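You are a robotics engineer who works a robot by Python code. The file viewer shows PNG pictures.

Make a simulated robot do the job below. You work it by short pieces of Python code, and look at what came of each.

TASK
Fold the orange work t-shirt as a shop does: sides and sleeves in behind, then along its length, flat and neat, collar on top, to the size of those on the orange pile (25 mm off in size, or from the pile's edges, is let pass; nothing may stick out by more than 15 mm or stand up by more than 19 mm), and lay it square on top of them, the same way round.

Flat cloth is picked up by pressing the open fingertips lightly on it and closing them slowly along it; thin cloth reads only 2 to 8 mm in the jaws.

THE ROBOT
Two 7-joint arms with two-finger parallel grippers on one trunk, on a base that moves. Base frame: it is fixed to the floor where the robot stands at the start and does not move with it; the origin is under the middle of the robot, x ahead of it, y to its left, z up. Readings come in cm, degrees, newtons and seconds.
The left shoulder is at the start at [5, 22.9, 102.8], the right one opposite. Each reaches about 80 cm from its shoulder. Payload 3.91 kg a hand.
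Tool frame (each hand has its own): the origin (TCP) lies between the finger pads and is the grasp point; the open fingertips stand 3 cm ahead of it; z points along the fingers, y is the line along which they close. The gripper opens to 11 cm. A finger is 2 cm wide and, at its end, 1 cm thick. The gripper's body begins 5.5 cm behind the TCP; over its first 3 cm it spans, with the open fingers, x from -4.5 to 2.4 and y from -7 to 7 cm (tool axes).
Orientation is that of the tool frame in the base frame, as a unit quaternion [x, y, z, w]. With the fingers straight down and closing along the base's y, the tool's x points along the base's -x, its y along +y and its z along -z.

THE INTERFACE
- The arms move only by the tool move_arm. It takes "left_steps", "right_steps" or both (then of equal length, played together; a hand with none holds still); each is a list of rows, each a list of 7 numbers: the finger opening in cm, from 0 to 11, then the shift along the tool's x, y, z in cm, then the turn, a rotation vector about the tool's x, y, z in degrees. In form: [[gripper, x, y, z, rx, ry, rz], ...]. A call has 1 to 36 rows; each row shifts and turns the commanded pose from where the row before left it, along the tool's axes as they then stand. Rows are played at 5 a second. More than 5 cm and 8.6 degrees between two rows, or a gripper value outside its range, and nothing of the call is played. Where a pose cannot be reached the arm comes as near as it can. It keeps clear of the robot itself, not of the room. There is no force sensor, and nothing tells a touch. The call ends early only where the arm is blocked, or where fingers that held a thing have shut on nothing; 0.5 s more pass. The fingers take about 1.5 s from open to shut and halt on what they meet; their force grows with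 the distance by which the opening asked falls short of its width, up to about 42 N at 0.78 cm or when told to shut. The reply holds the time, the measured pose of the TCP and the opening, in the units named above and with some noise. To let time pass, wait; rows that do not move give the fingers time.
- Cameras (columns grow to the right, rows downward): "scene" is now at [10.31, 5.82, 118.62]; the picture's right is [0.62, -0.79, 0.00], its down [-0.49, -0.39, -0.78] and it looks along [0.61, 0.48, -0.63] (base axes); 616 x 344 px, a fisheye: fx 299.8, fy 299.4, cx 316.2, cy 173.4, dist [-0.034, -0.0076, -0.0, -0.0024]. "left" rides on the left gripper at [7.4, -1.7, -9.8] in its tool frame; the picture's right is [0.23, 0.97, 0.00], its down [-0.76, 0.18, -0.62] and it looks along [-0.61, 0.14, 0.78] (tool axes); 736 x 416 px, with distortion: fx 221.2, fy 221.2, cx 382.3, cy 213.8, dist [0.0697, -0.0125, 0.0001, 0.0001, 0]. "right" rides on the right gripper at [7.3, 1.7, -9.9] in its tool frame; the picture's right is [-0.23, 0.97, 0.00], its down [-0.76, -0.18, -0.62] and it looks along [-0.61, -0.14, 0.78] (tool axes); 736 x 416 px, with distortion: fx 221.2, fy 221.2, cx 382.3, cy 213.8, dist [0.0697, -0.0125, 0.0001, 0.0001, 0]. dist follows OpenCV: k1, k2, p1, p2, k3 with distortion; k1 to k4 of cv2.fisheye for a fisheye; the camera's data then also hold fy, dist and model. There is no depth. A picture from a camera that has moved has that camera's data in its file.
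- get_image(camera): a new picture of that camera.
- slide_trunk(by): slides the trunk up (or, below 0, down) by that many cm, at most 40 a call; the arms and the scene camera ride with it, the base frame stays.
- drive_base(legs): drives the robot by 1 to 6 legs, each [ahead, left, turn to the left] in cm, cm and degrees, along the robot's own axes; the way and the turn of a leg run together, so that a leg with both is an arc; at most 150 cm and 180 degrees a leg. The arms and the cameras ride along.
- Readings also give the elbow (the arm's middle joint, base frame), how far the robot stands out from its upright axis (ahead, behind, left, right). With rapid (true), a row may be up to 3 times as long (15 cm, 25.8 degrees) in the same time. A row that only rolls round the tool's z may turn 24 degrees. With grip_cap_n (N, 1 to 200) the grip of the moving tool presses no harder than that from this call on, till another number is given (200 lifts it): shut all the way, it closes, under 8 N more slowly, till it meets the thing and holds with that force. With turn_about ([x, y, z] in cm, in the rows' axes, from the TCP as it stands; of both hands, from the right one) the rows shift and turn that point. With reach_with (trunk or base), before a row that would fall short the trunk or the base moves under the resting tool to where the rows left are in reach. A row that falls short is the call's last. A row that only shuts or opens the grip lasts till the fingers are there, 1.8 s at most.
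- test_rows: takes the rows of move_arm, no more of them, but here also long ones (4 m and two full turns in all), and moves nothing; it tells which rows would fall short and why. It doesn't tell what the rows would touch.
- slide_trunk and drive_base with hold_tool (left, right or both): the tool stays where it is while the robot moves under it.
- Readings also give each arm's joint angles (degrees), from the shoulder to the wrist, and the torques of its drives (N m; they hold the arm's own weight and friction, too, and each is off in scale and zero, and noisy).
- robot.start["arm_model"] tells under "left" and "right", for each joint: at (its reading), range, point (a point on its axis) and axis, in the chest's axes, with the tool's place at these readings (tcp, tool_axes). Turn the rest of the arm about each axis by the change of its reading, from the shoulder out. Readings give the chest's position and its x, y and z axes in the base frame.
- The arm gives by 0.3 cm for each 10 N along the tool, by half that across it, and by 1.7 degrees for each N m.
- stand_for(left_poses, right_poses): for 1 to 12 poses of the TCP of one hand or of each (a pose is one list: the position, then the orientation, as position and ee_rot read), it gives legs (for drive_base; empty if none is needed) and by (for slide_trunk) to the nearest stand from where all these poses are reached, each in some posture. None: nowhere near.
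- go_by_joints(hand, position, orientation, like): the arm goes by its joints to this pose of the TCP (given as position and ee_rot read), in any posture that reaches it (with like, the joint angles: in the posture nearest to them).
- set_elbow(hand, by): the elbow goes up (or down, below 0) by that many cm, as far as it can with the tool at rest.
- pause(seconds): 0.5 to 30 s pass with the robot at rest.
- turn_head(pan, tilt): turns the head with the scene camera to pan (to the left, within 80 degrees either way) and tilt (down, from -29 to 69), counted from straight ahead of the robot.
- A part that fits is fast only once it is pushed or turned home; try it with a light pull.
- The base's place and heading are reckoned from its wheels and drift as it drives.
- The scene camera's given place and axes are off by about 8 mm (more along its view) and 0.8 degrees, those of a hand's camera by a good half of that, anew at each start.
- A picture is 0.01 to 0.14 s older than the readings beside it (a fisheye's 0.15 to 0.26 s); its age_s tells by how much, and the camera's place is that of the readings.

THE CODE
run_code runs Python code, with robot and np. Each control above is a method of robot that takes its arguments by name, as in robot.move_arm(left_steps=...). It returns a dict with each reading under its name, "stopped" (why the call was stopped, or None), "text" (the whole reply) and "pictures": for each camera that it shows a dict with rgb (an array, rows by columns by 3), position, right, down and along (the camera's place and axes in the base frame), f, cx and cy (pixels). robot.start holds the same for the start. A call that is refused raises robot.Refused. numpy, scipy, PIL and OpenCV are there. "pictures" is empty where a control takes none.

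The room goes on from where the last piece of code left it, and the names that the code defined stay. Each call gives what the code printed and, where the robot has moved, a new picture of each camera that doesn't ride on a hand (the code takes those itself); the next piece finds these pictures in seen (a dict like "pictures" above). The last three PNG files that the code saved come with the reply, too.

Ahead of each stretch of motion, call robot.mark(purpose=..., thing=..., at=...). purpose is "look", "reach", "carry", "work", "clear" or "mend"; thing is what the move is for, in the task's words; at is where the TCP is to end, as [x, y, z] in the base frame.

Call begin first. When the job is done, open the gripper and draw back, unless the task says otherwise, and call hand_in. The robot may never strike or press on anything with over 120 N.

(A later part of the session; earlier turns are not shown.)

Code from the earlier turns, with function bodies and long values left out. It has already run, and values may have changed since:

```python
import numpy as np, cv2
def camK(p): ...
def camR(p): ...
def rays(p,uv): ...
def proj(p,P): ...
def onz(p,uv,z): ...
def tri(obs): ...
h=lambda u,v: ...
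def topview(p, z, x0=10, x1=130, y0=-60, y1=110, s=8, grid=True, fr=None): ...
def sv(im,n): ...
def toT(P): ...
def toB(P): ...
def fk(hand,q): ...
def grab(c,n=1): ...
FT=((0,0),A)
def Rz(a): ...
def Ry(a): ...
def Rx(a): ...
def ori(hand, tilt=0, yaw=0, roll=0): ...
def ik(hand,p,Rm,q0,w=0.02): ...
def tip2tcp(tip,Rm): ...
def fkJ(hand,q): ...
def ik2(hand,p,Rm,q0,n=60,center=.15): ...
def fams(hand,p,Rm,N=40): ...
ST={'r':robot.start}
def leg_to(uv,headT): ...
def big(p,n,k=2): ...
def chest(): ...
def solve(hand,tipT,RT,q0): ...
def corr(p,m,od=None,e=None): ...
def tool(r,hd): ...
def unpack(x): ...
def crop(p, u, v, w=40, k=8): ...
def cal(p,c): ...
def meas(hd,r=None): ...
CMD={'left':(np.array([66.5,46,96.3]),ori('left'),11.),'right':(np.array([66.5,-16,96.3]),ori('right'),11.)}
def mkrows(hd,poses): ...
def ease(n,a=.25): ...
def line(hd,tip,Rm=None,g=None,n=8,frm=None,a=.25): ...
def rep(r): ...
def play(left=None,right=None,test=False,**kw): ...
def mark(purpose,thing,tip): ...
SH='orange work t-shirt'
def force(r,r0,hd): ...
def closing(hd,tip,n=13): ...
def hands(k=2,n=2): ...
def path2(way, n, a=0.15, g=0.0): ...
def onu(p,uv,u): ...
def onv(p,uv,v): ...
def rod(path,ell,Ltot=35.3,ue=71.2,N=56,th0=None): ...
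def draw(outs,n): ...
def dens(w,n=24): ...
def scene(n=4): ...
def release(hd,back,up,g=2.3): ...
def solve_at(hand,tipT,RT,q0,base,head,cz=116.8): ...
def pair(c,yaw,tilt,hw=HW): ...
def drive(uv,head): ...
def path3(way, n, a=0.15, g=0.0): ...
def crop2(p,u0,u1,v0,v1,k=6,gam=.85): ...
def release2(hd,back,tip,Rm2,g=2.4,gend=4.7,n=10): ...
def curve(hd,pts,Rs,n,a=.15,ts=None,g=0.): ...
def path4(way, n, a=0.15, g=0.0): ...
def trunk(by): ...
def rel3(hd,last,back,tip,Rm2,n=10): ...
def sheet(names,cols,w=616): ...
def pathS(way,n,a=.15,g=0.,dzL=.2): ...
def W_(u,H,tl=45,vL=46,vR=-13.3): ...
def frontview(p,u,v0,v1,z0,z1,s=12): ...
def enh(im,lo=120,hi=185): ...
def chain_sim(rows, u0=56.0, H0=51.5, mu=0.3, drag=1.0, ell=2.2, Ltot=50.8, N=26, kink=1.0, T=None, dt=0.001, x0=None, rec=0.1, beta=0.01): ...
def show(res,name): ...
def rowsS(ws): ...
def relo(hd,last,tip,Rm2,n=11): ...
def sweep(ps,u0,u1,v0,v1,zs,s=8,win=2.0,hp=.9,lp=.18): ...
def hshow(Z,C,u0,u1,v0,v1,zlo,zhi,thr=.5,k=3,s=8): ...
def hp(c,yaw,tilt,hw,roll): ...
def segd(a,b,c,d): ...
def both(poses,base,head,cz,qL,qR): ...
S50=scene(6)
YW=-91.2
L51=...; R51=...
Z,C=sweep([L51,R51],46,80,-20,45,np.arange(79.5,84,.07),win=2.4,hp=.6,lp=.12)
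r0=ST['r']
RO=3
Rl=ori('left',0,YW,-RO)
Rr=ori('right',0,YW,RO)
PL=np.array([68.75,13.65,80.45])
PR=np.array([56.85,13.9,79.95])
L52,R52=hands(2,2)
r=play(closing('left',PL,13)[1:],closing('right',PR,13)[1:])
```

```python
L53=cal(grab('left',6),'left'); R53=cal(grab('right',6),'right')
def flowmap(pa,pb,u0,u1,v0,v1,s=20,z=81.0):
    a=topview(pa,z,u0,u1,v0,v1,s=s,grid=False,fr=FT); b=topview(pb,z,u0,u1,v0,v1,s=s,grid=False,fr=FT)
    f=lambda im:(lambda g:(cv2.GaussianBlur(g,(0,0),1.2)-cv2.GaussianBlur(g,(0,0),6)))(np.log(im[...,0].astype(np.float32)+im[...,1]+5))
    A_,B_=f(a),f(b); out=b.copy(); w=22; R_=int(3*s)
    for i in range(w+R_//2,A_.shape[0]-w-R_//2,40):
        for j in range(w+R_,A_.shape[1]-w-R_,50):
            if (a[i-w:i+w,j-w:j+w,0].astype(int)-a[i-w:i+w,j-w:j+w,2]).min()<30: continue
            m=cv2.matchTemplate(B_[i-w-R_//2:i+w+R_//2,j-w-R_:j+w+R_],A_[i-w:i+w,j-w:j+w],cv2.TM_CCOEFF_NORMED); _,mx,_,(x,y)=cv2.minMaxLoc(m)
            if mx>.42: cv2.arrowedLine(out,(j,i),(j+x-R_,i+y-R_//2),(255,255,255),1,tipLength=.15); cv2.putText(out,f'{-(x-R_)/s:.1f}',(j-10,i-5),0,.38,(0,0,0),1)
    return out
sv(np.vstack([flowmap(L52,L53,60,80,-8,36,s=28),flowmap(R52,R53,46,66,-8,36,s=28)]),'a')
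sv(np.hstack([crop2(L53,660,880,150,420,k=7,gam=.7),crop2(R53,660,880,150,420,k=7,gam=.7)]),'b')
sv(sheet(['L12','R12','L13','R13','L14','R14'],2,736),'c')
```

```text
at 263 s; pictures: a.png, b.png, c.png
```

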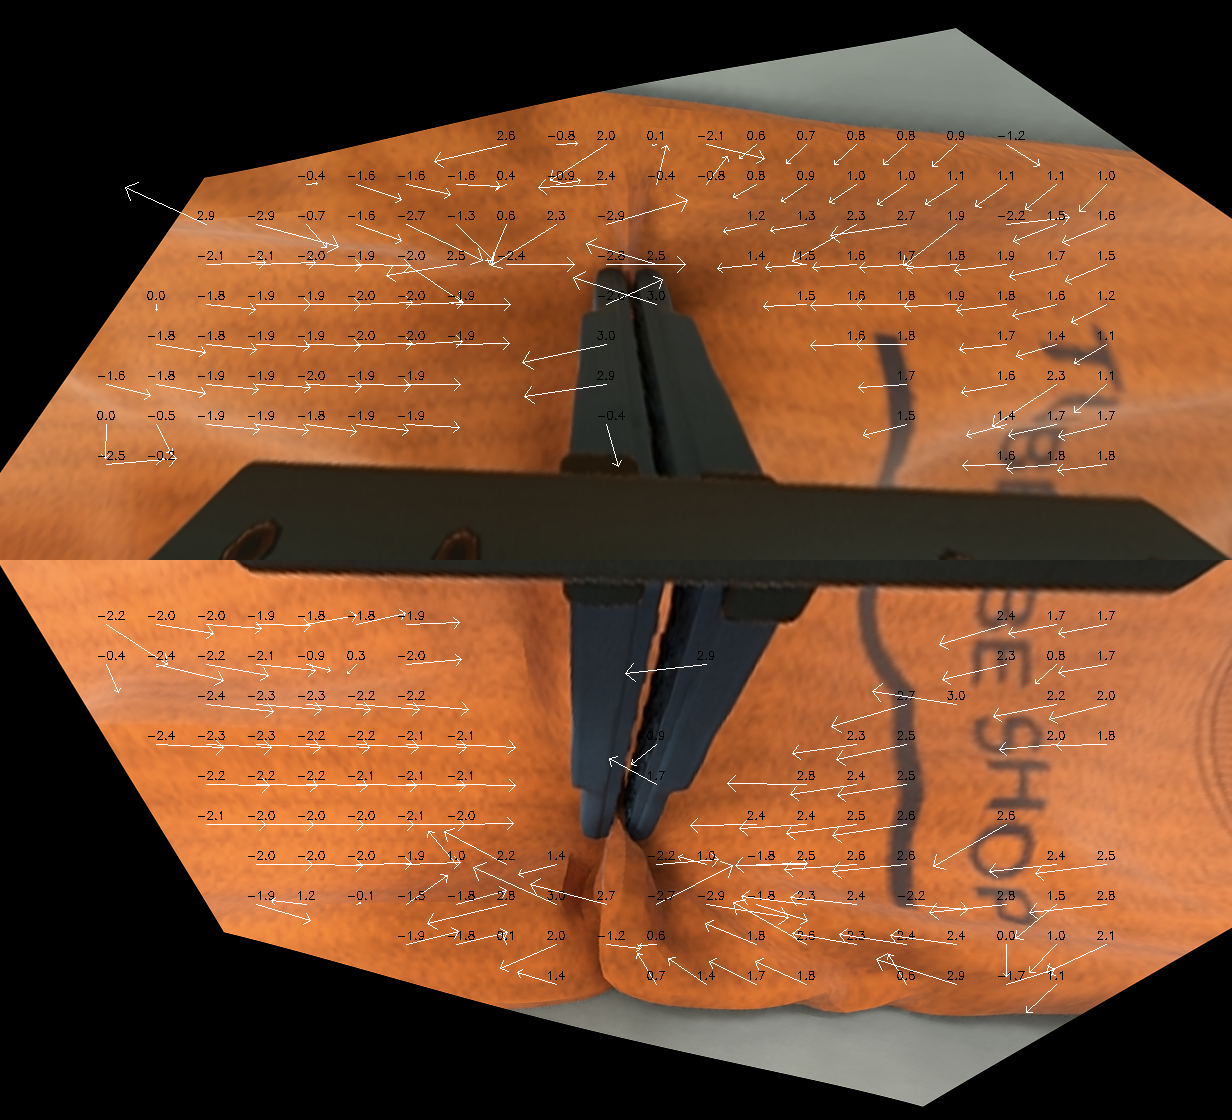

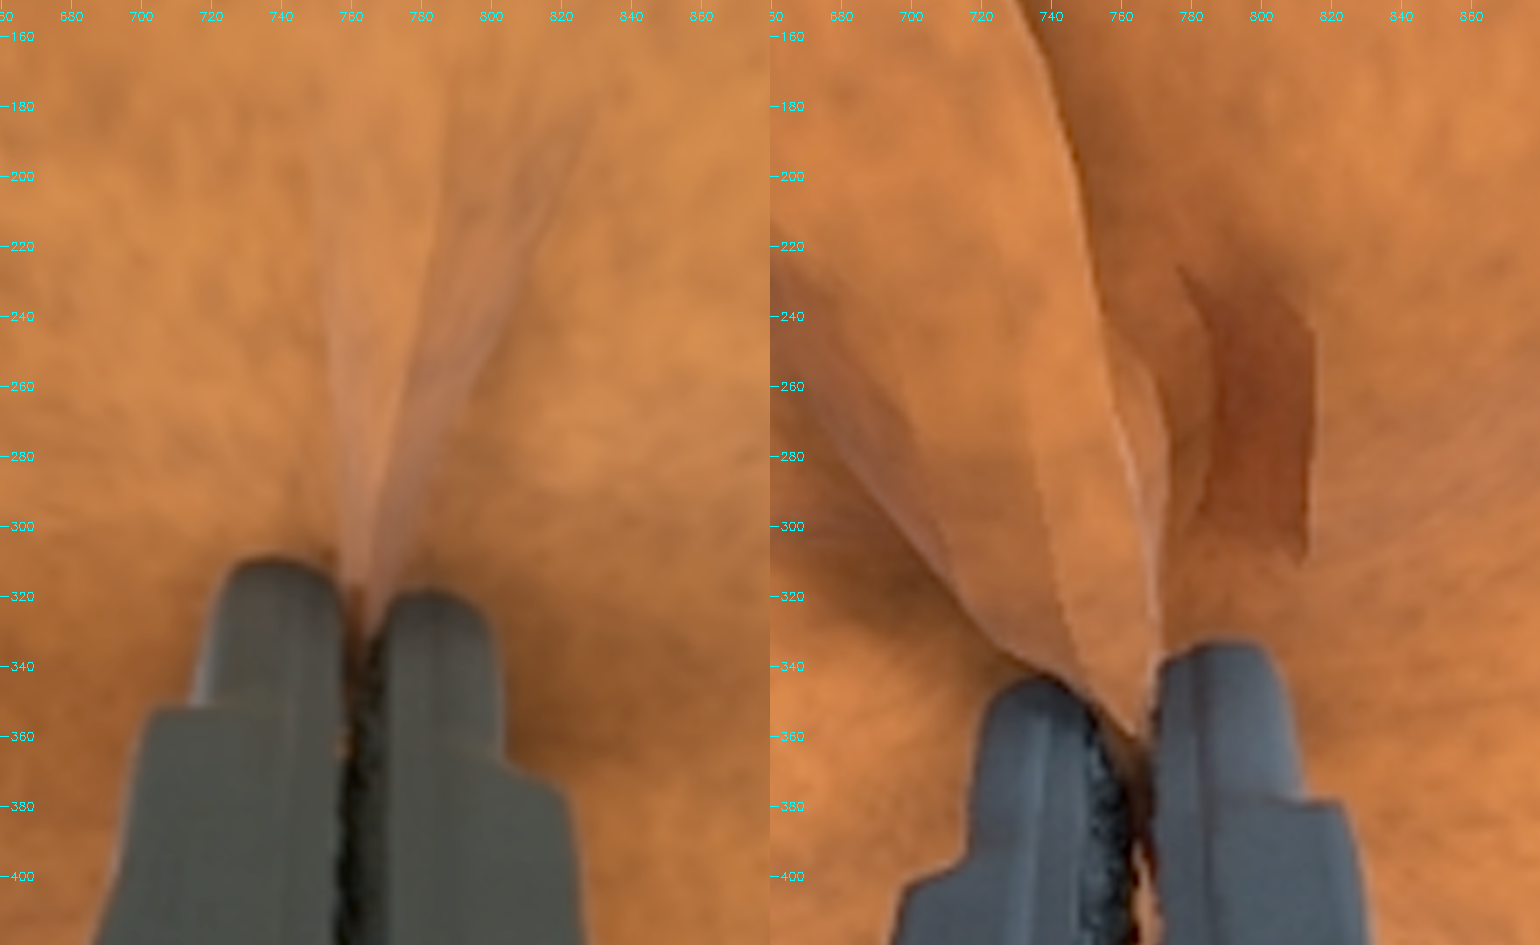

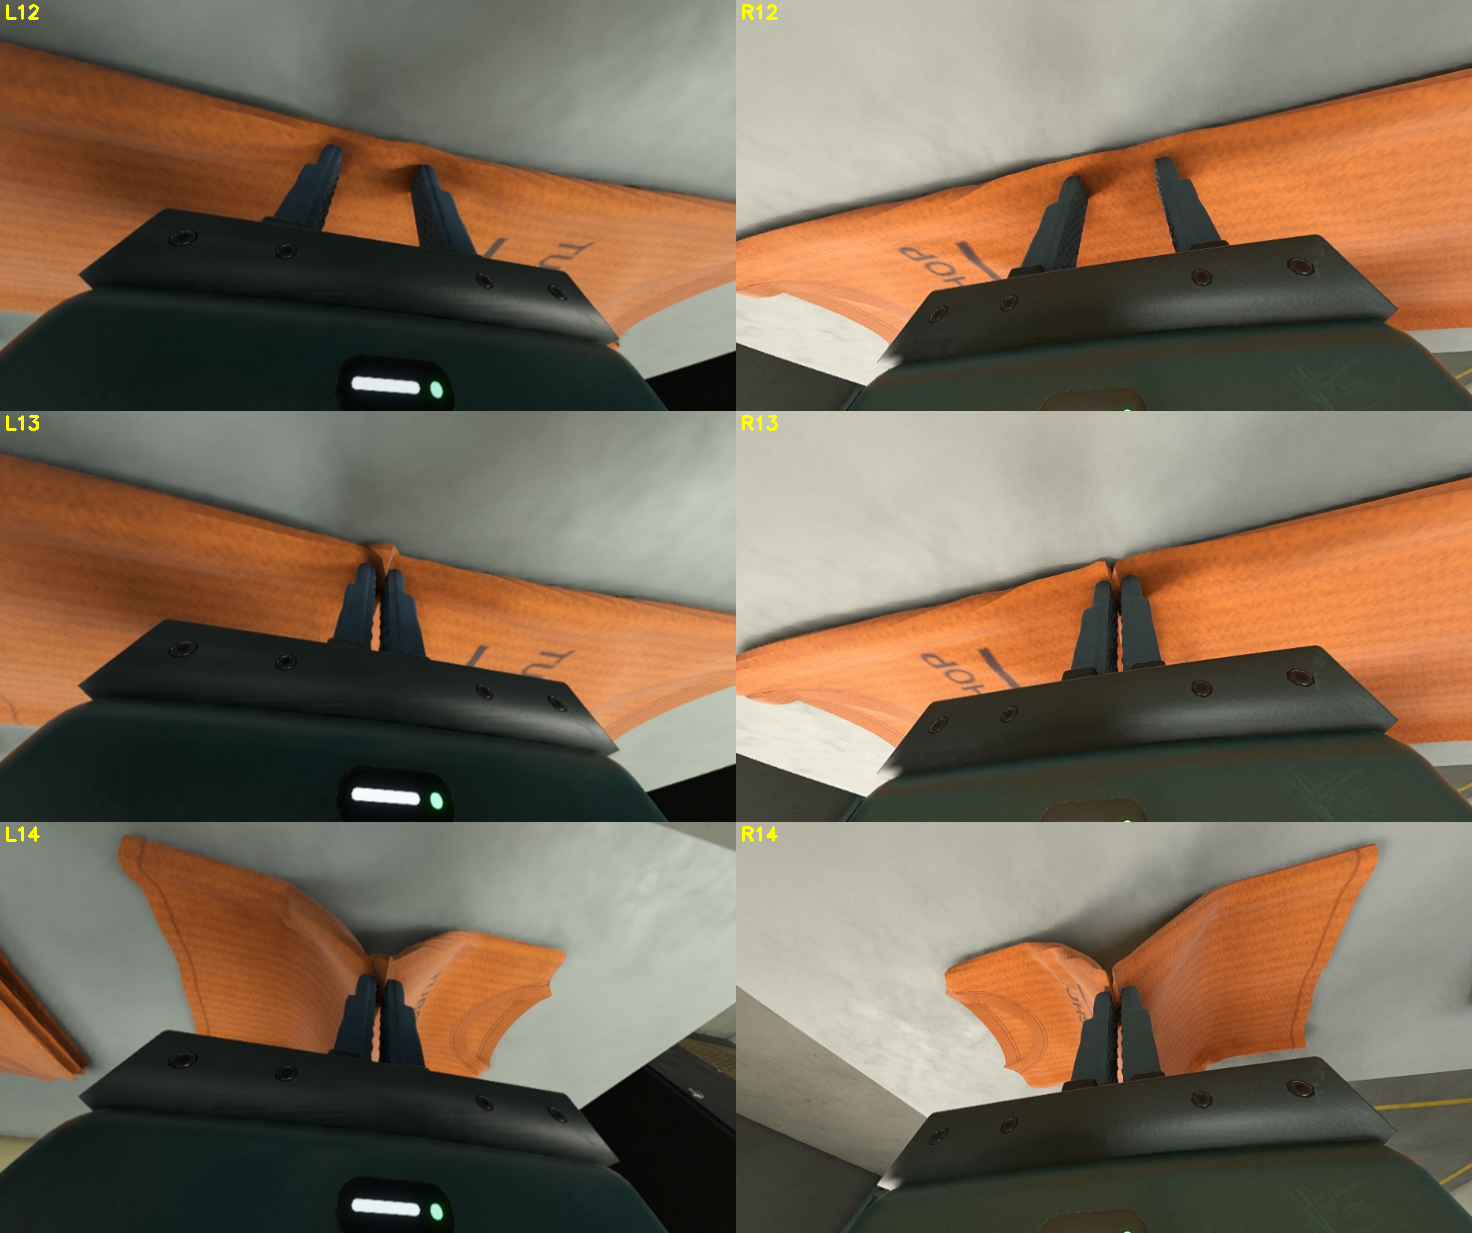

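```python
t0,Rl,_=CMD['left']
pl=[(t0+[0,0,.35],Rl,1.2),(t0+[.1,0,1.0],Rl,2.2),(t0+[.5,0,1.7],Rl,4.0),(t0+[.8,0,1.9],Rl,5.5),(t0+[.9,0,1.9],Rl,6.2)]
mark('mend',SH,t0+[.9,0,0]); r=play(pl,None)
L54=cal(grab('left',6),'left'); big(L54,'l',2); sv(flowmap(L52,L54,60,80,-8,36,s=28),'a')
```

```text
t 264.0 stopped None chest z 119.66
  left tip [70.18 13.55 82.33] err [ 0.53 -0.1  -0.02] rot [-0.3 -0.3 -0.5] g 6.19 q [82, 21, -107, 63, 95, -70, -115] tq [16.81, -0.99, 5.26, -0.93, 0.08, -0.05, -0.04]
  right tip [57.31 13.95 80.33] err [0.46 0.05 0.38] rot [-0.1 -0.7  0.2] g 0.46 q [76, -4, -105, 72, 77, -71, 56] tq [9.01, -0.2, 2.32, -0.39, -0.16, -0.07, 0.1]
at 264 s; pictures: scene, l.png, a.png
```

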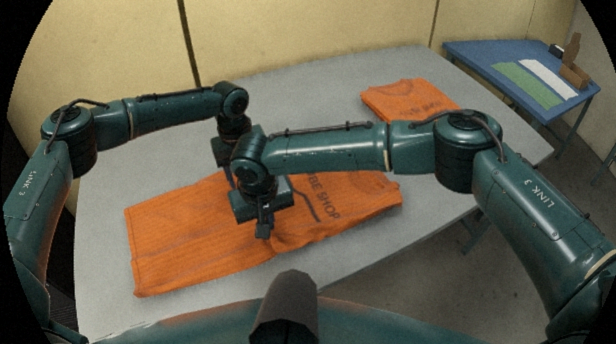

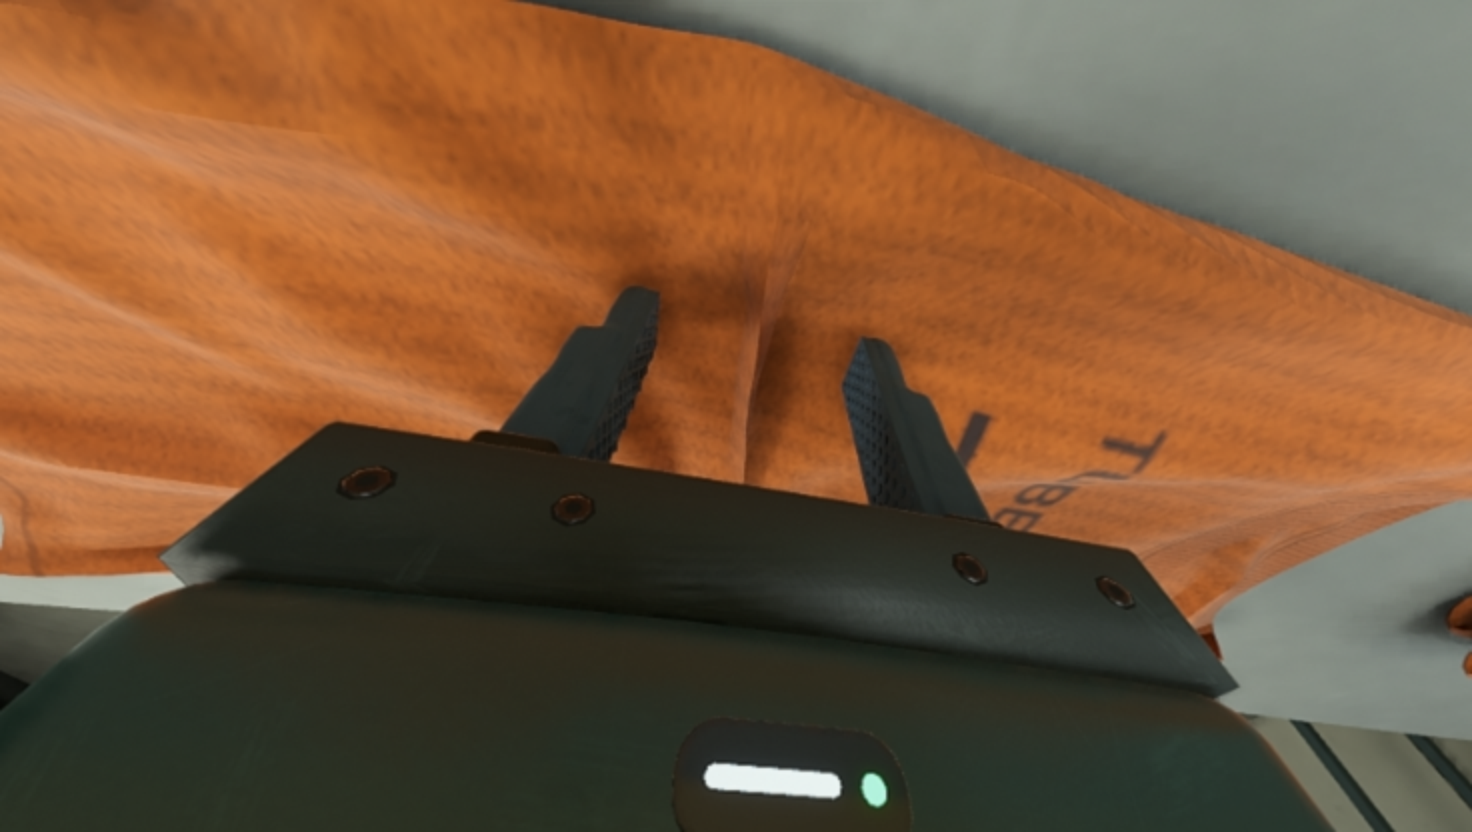

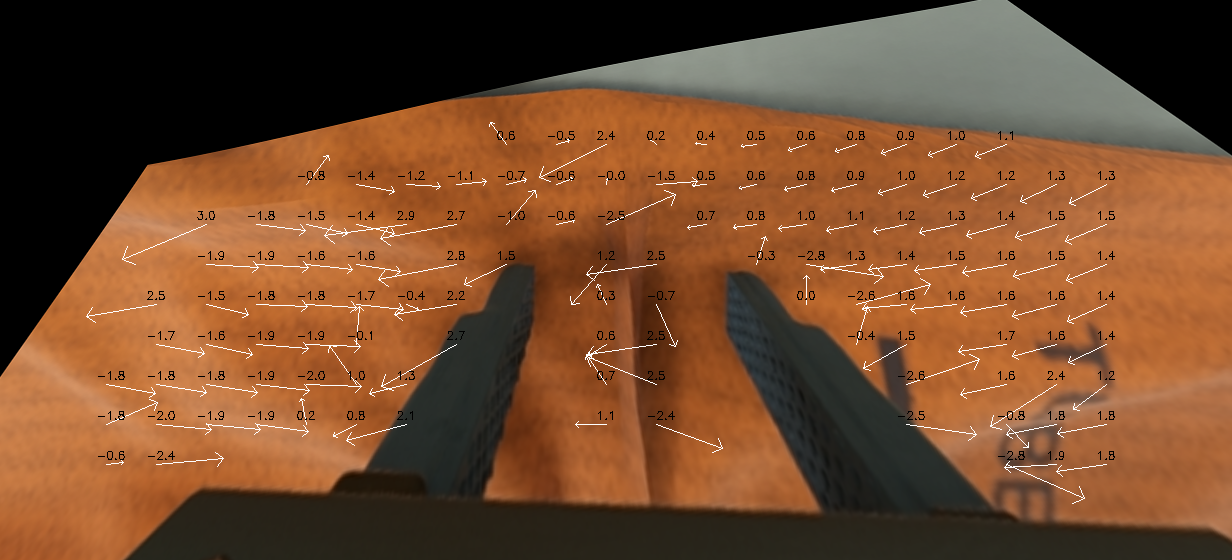

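```python
PL=np.array([69.6,13.75,80.4]); Rl=CMD['left'][1]
pre=[(PL+[0,0,1.1],Rl,5.9),(PL+[0,0,.4],Rl,5.7),(PL+[0,0,.05],Rl,5.7),(PL,Rl,5.7)]
cl=[(PL+[0,0,.02*(i%2)],Rl,g) for i,g in enumerate(np.linspace(5.7,0,15)[1:])]+[(PL,Rl,0.)]
mark('mend',SH,PL); r=play(pre+cl,None)
print(force(r,r0,'left'))
L55=cal(grab('left',6),'left'); big(L55,'l',2); sv(flowmap(L54,L55,60,80,-8,36,s=28),'a'); R55=cal(grab('right',2),'right'); big(R55,'r',2)
```

```text
t 269.8 stopped None chest z 119.66
  left tip [70.24 13.63 80.79] err [ 0.64 -0.12  0.39] rot [-0.3 -0.7 -0.5] g 0.55 q [80, 21, -107, 62, 94, -69, -116] tq [12.95, -0.81, 3.27, -0.49, -0.01, 0.43, -0.02]
  right tip [57.3  13.94 80.33] err [0.45 0.04 0.38] rot [-0.1 -0.8  0.1] g 0.46 q [76, -4, -105, 72, 77, -71, 56] tq [8.96, -0.31, 2.0, -0.11, -0.03, -0.18, 0.1]
[ 0.66 -1.61 -9.57]
at 270 s; pictures: scene, l.png, a.png, r.png
```

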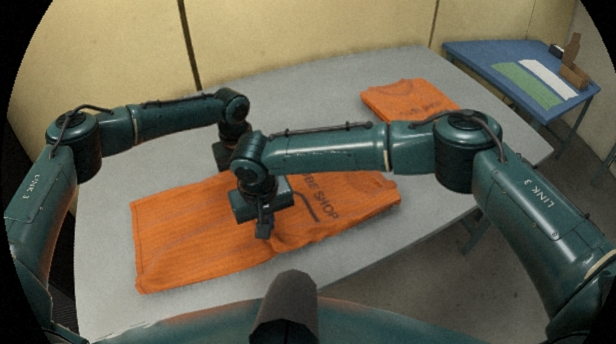

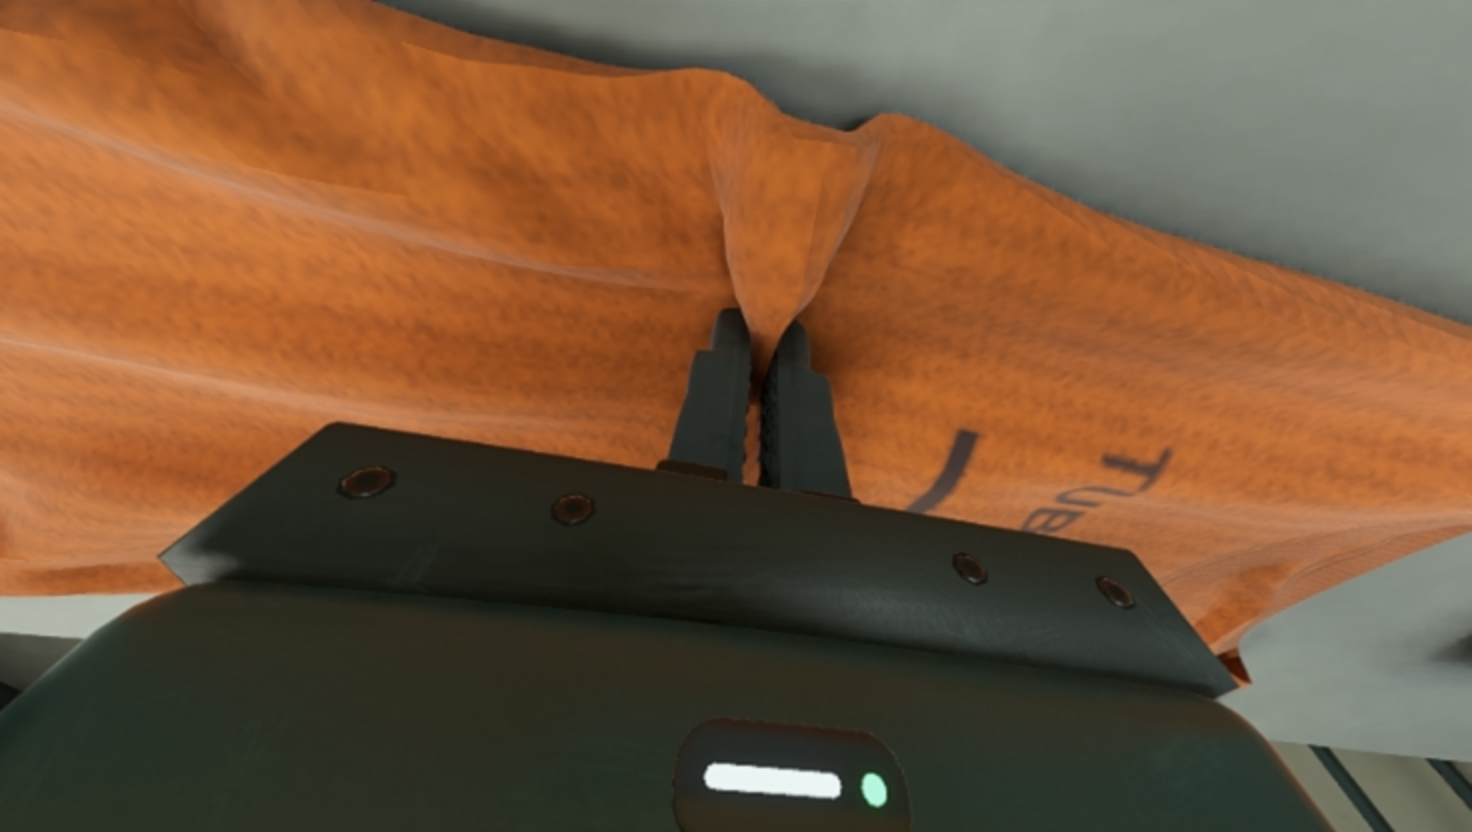

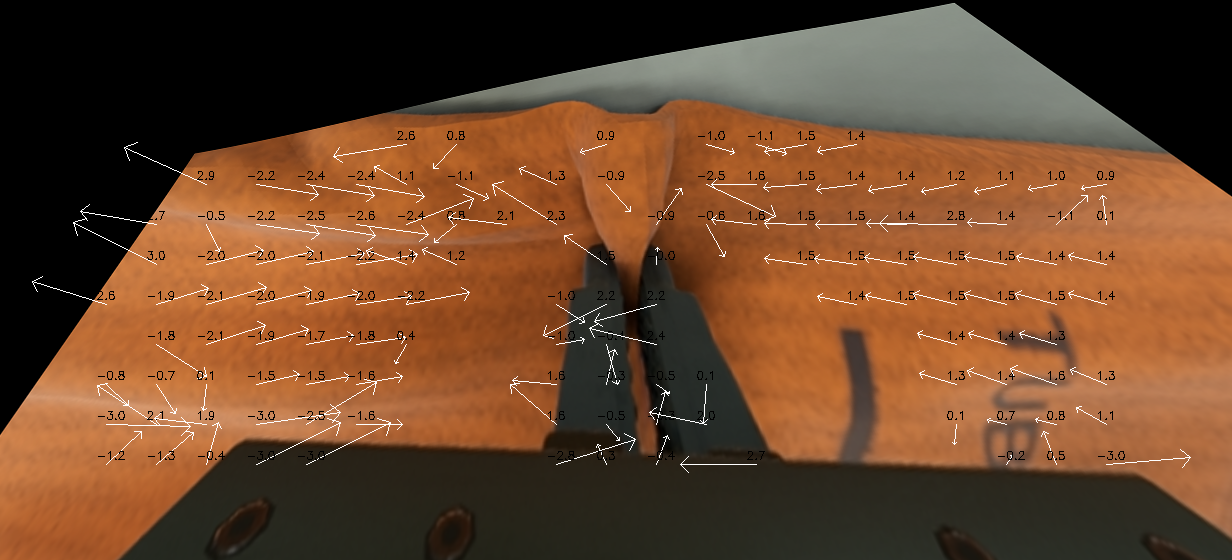

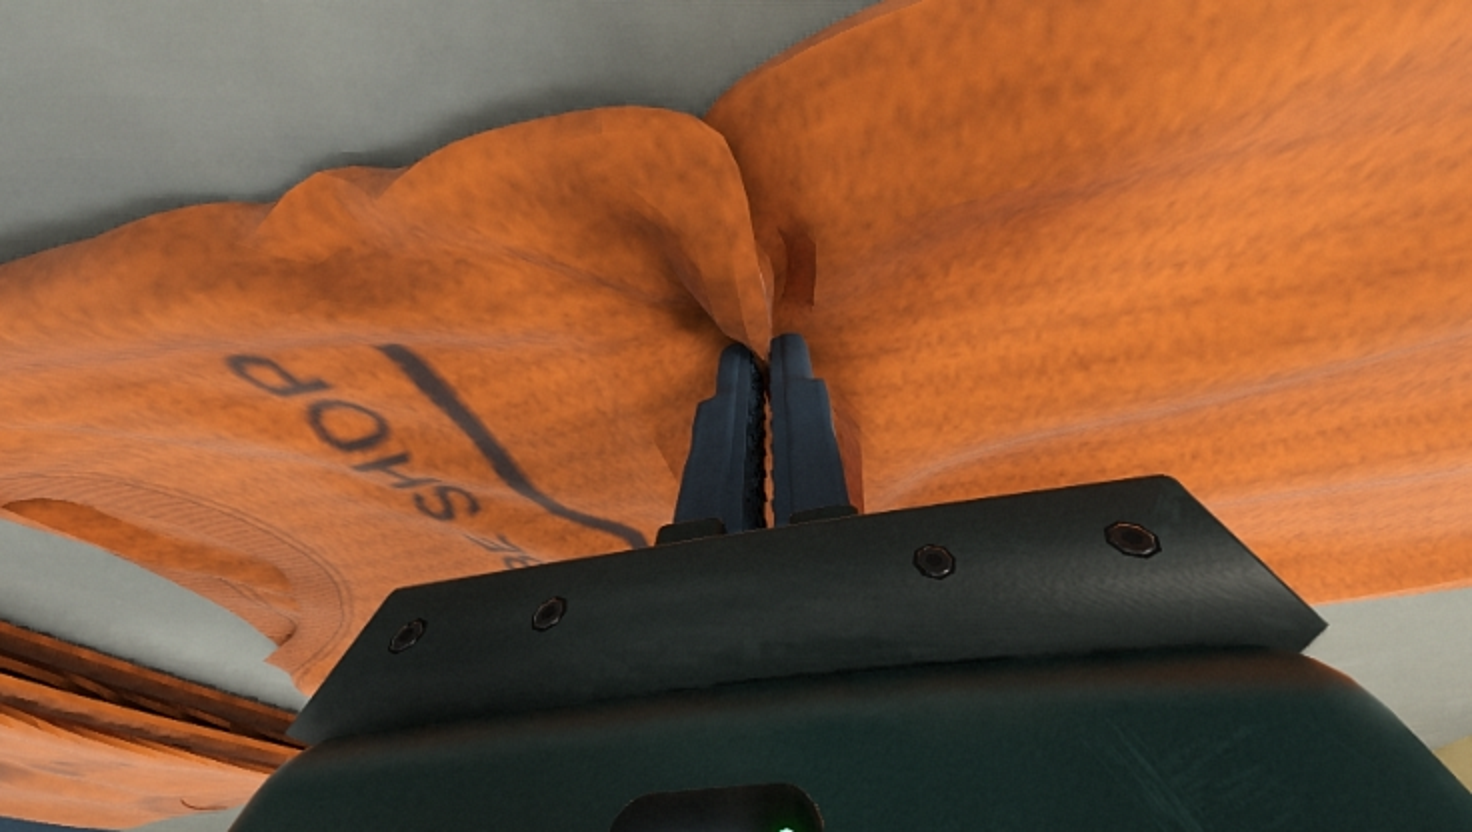

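```python
S55=scene(10)
a=topview(S50,81,44,82,-25,55,s=18,fr=FT); b=topview(S55,81,44,82,-25,55,s=18,fr=FT)
sv(np.vstack([a,b]),'a')
R55=cal(grab('right',6),'right')
sv(np.vstack([np.hstack([topview(L52,81,60,80,-10,38,s=18,fr=FT),topview(L55,81,60,80,-10,38,s=18,fr=FT)]),np.hstack([topview(R52,81,46,70,-10,38,s=18,fr=FT),topview(R55,81,46,70,-10,38,s=18,fr=FT)])]),'b')
```

```text
at 270 s; pictures: a.png, b.png
```

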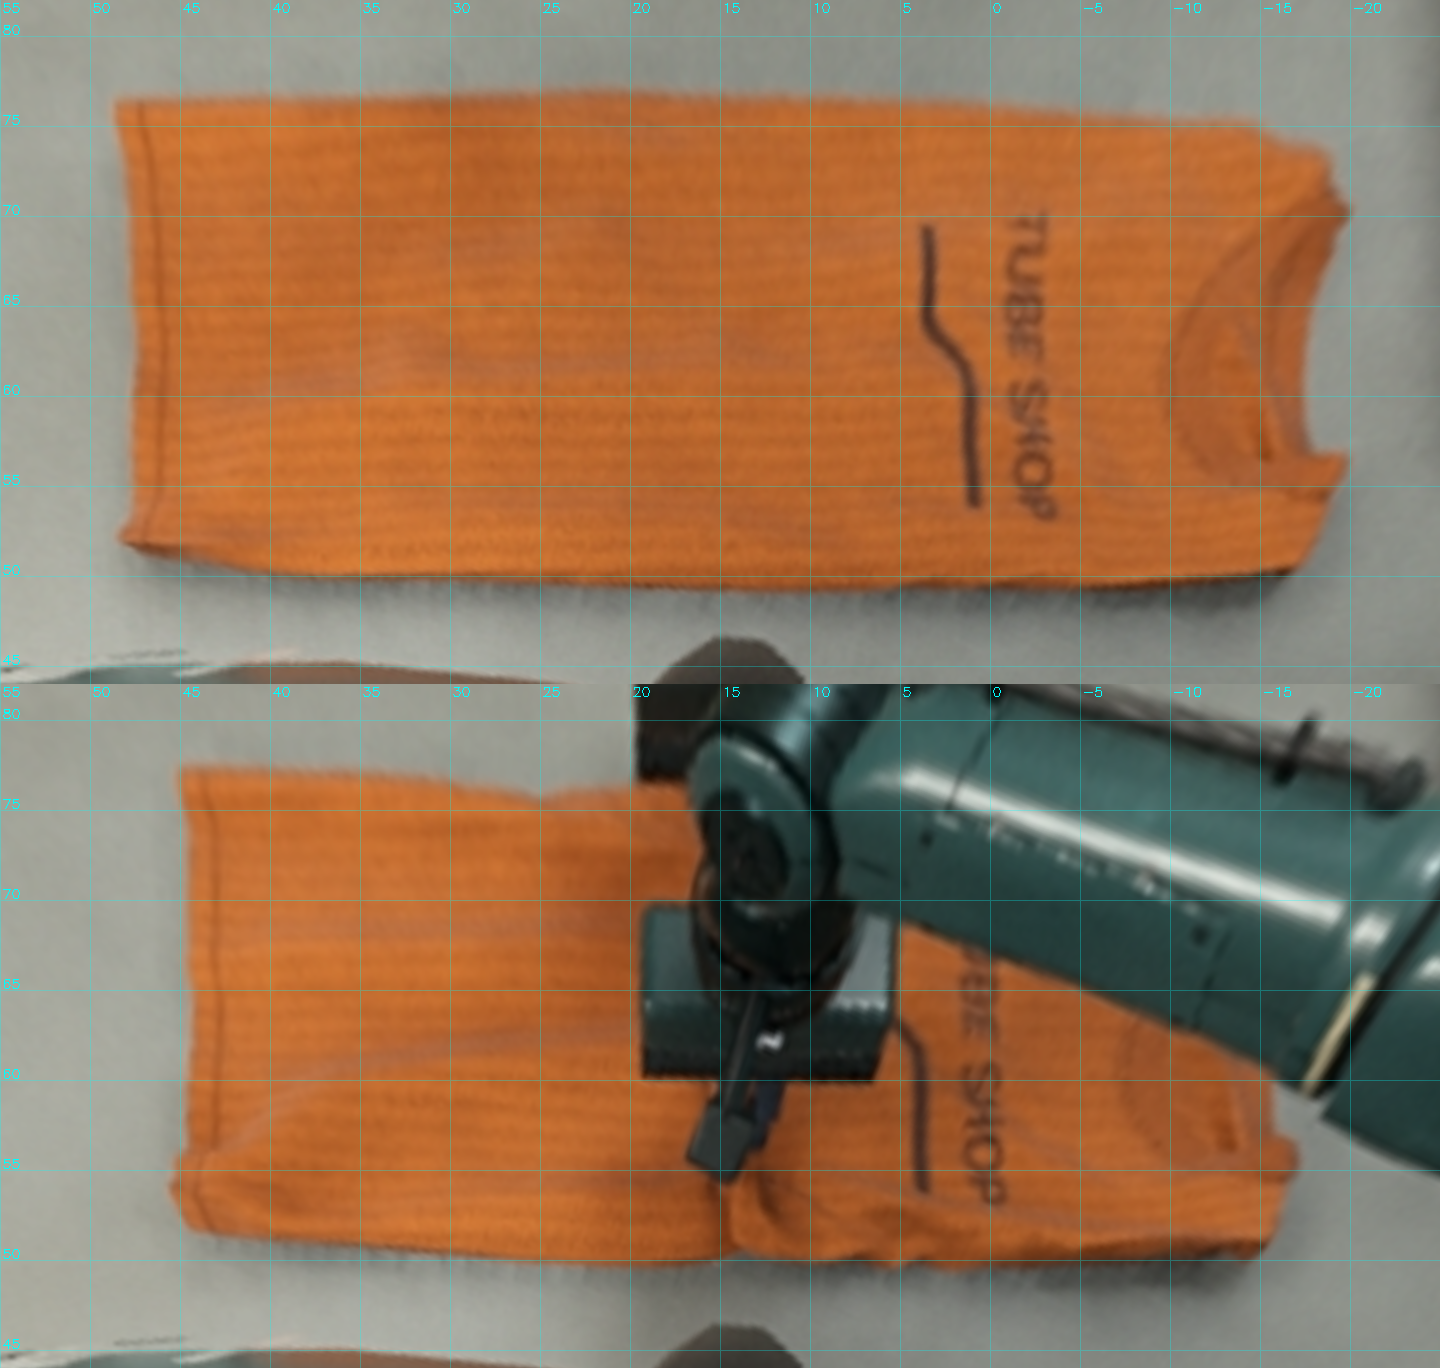

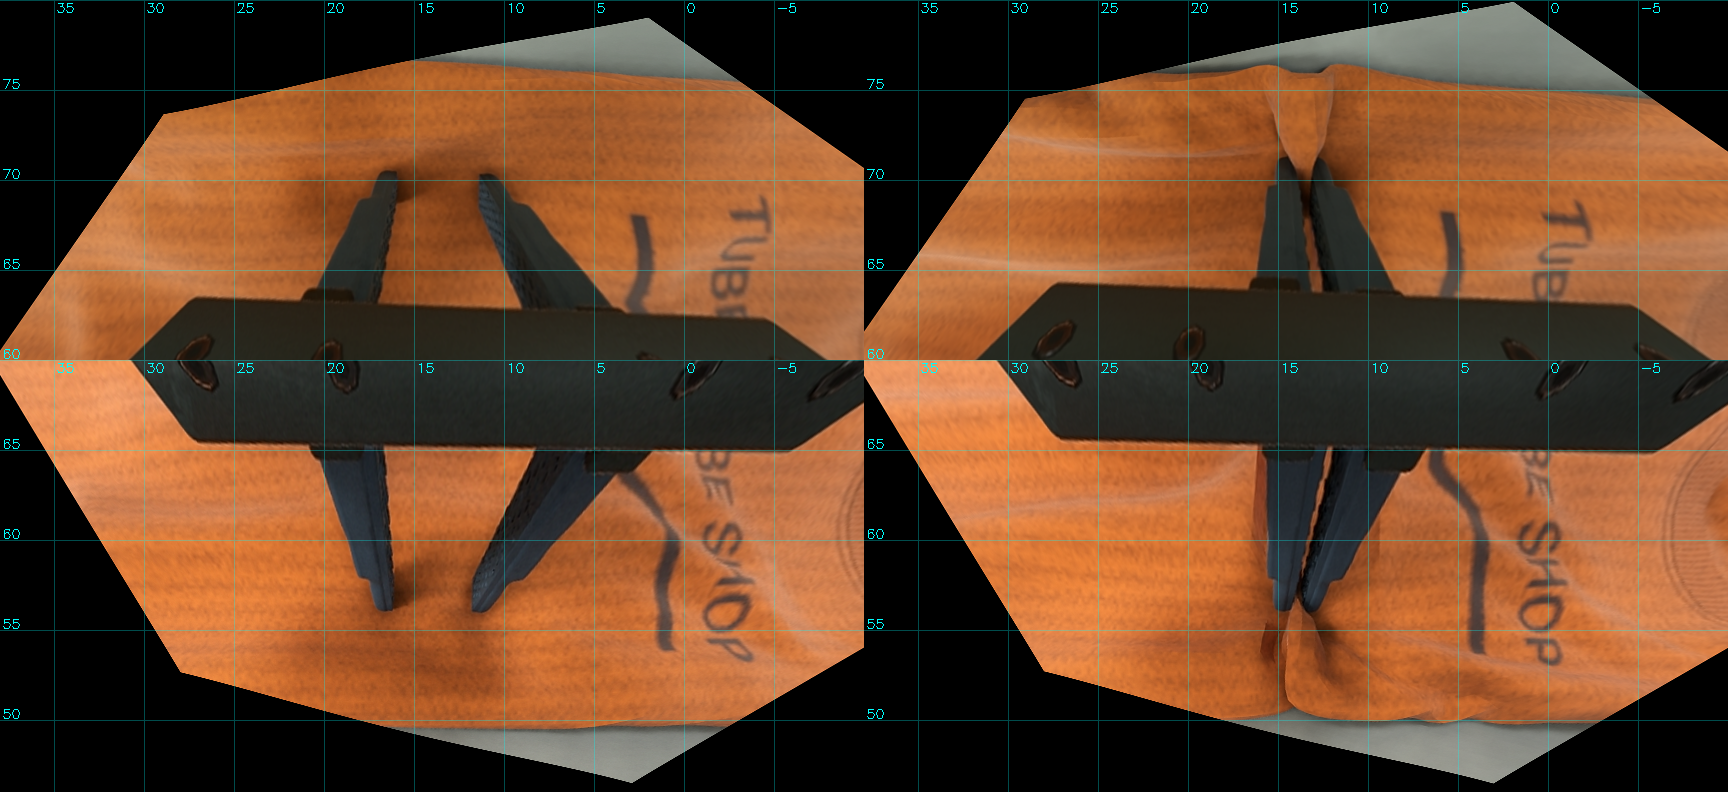

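```python
t0,Rr,_=CMD['right']
pr=[(t0+[0,0,.45],Rr,1.3),(t0+[-.1,.1,1.1],Rr,2.3),(t0+[-.4,.3,1.8],Rr,3.6),(t0+[-.6,.45,2.0],Rr,4.4)]
mark('mend',SH,t0+[-.6,.45,0]); r=play(None,pr)
R56=cal(grab('right',6),'right'); big(R56,'r',2); sv(np.vstack([flowmap(R52,R56,46,66,-8,36,s=28),flowmap(R55,R56,46,66,-8,36,s=28)]),'a')
```

```text
t 271.7 stopped None chest z 119.66
  left tip [70.26 13.62 80.78] err [ 0.66 -0.13  0.38] rot [-0.3 -0.6 -0.5] g 0.55 q [80, 21, -107, 62, 94, -69, -116] tq [12.94, -1.0, 3.26, -0.85, -0.06, 0.54, 0.02]
  right tip [56.62 14.36 81.87] err [ 0.37  0.01 -0.08] rot [-0.4 -0.5  0.2] g 4.45 q [77, -3, -104, 75, 77, -73, 58] tq [12.03, -1.61, 5.17, 0.29, -0.11, 0.02, 0.05]
at 272 s; pictures: scene, r.png, a.png
```

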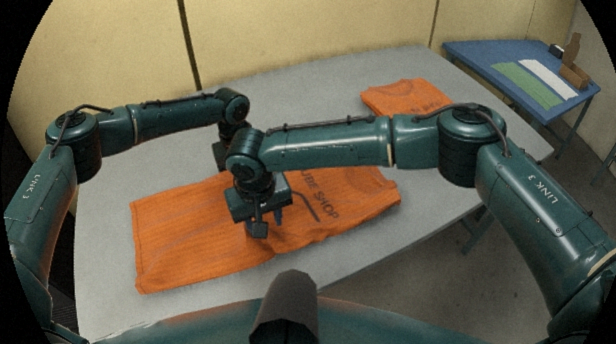

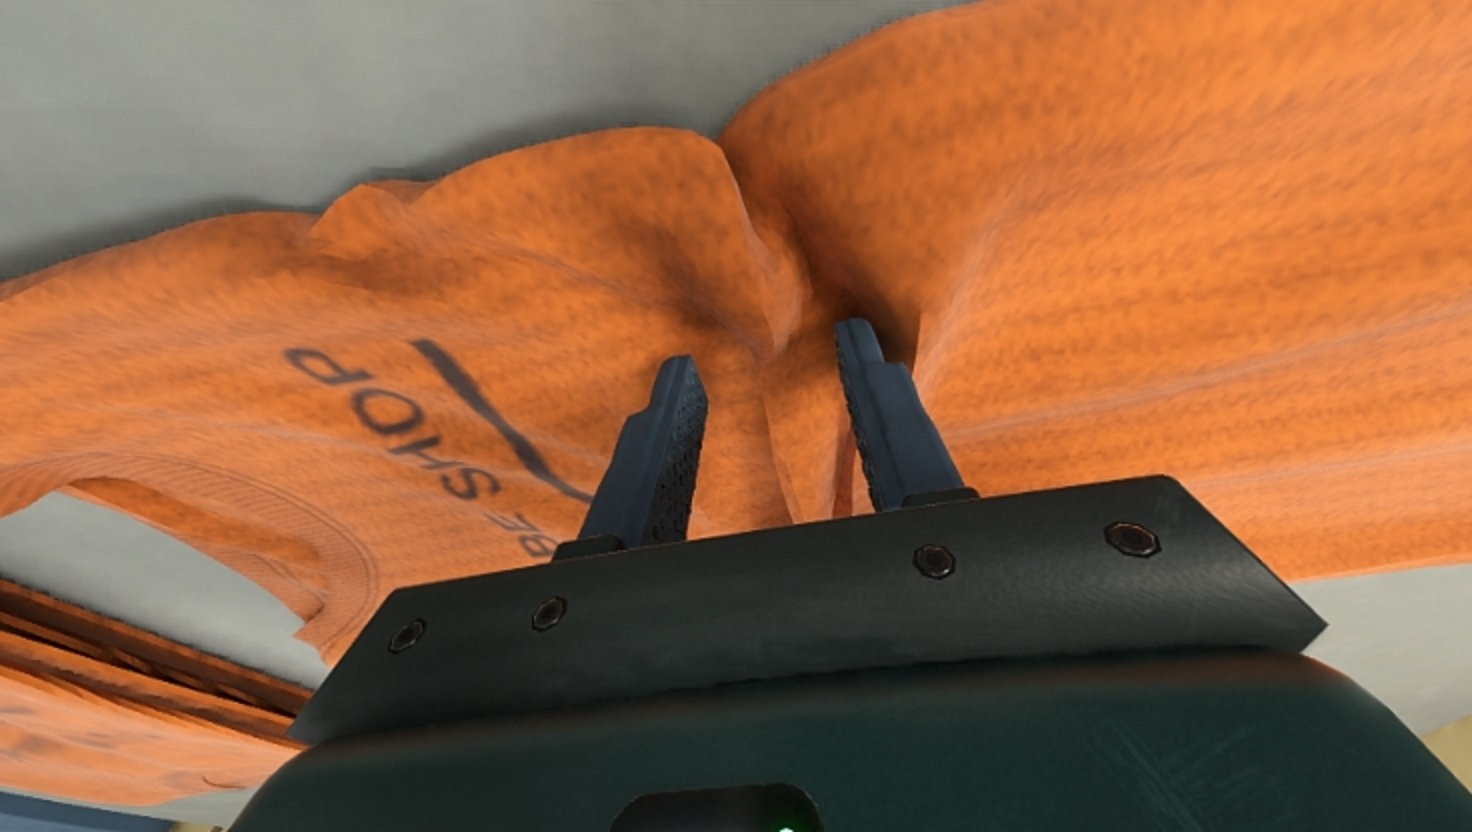

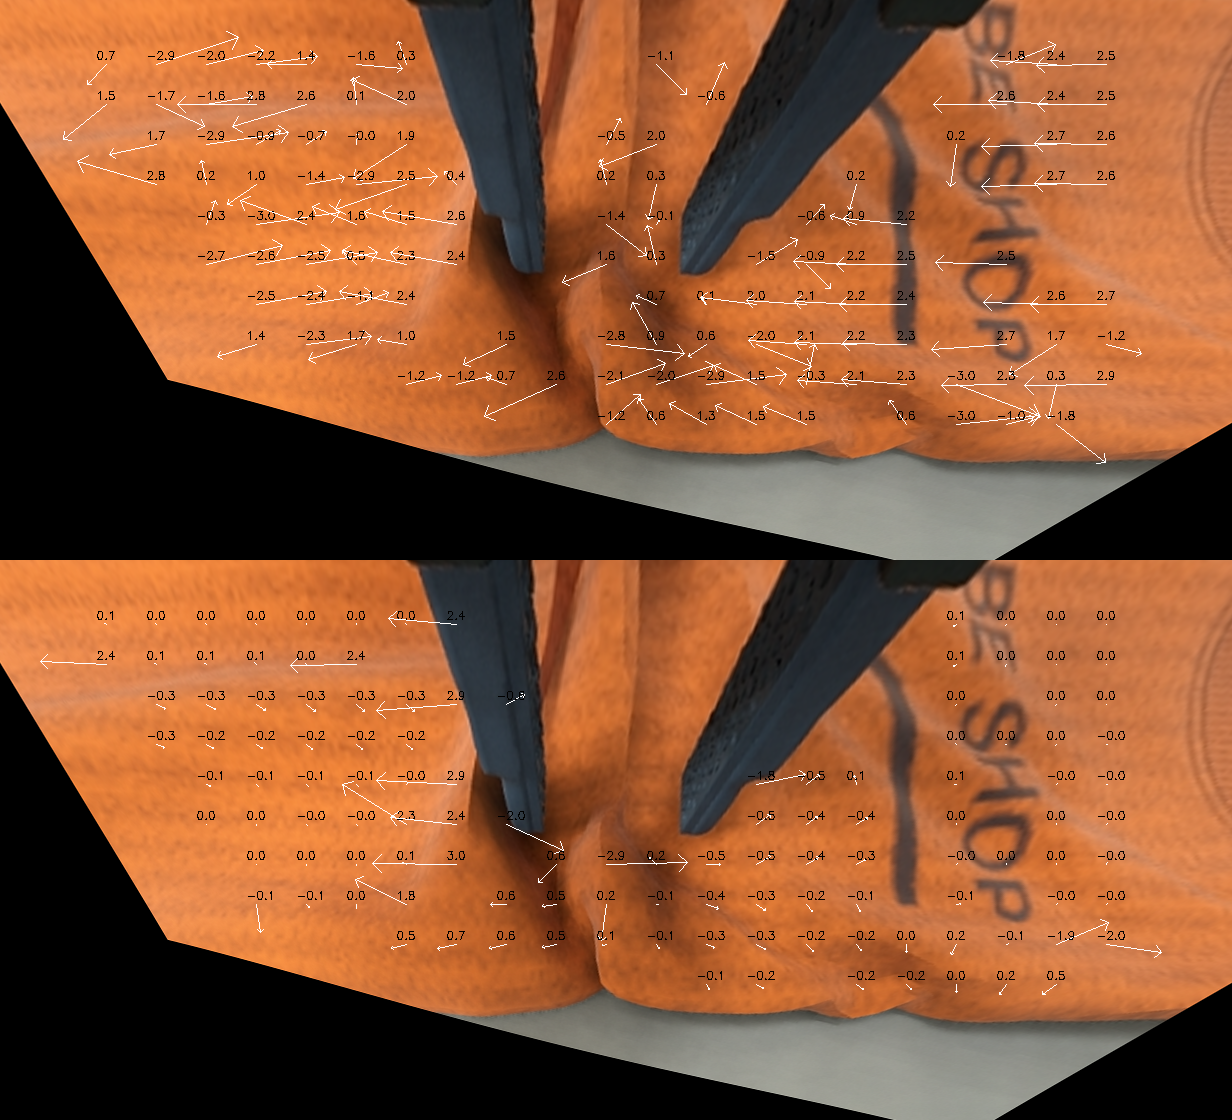

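```python
t0,Rr,_=CMD['right']
pr=[(t0+[0,0,.8],Rr,4.4),(t0+[0,0,1.8],Rr,4.4),(t0+[0,0,2.3],Rr,4.4)]
r=play(None,pr)
R57=cal(grab('right',6),'right'); big(R57,'r',2)
def flow2(pa,pb,u0,u1,v0,v1,s=28,z=81.0,w=20,Rv=4.2,Ru=1.0,thr=.4,st=(34,42),za=None):
    a=topview(pa,za or z,u0,u1,v0,v1,s=s,grid=False,fr=FT); b=topview(pb,z,u0,u1,v0,v1,s=s,grid=False,fr=FT)
    def f(im):
        g=np.log(im[...,0].astype(np.float32)+im[...,1]+5); g=cv2.GaussianBlur(g,(0,0),1.3); return g-cv2.GaussianBlur(g,(0,0),sigmaX=7,sigmaY=.1)
    A_,B_=f(a),f(b); out=topview(pb,z,u0,u1,v0,v1,s=s,fr=FT); RV,RU=int(Rv*s),int(Ru*s)
    for i in range(w+RU,A_.shape[0]-w-RU,st[0]):
        for j in range(w+RV,A_.shape[1]-w-RV,st[1]):
            if (b[i-w:i+w,j-w:j+w,0].astype(int)-b[i-w:i+w,j-w:j+w,2]).min()<30: continue
            m=cv2.matchTemplate(A_[i-w-RU:i+w+RU,j-w-RV:j+w+RV],B_[i-w:i+w,j-w:j+w],cv2.TM_CCOEFF_NORMED); _,mx,_,(x,y)=cv2.minMaxLoc(m)
            if mx>thr: cv2.circle(out,(j,i),2,(255,255,255),-1); cv2.putText(out,f'{v1-(j+x-RV+.5)/s:.1f}',(j-14,i-5),0,.4,(0,0,0) if mx>thr+.08 else (90,90,90),1)
    return out
sv(np.vstack([flow2(R51,R57,48,66,-4,34,s=32),flow2(L51,L55,60,78,-4,34,s=32)]),'a')
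```

```text
t 272.5 stopped None chest z 119.66
  left tip [70.26 13.62 80.78] err [ 0.66 -0.13  0.38] rot [-0.3 -0.6 -0.5] g 0.55 q [80, 21, -107, 62, 94, -69, -116] tq [12.93, -0.78, 3.33, -0.86, -0.11, 0.48, -0.02]
  right tip [56.61 14.32 84.11] err [ 0.36 -0.03 -0.14] rot [-0.4 -0.6  0.2] g 4.45 q [79, -2, -102, 78, 78, -75, 59] tq [12.6, -0.7, 5.34, 0.05, -0.05, -0.12, 0.02]
at 273 s; pictures: scene, r.png, a.png
```

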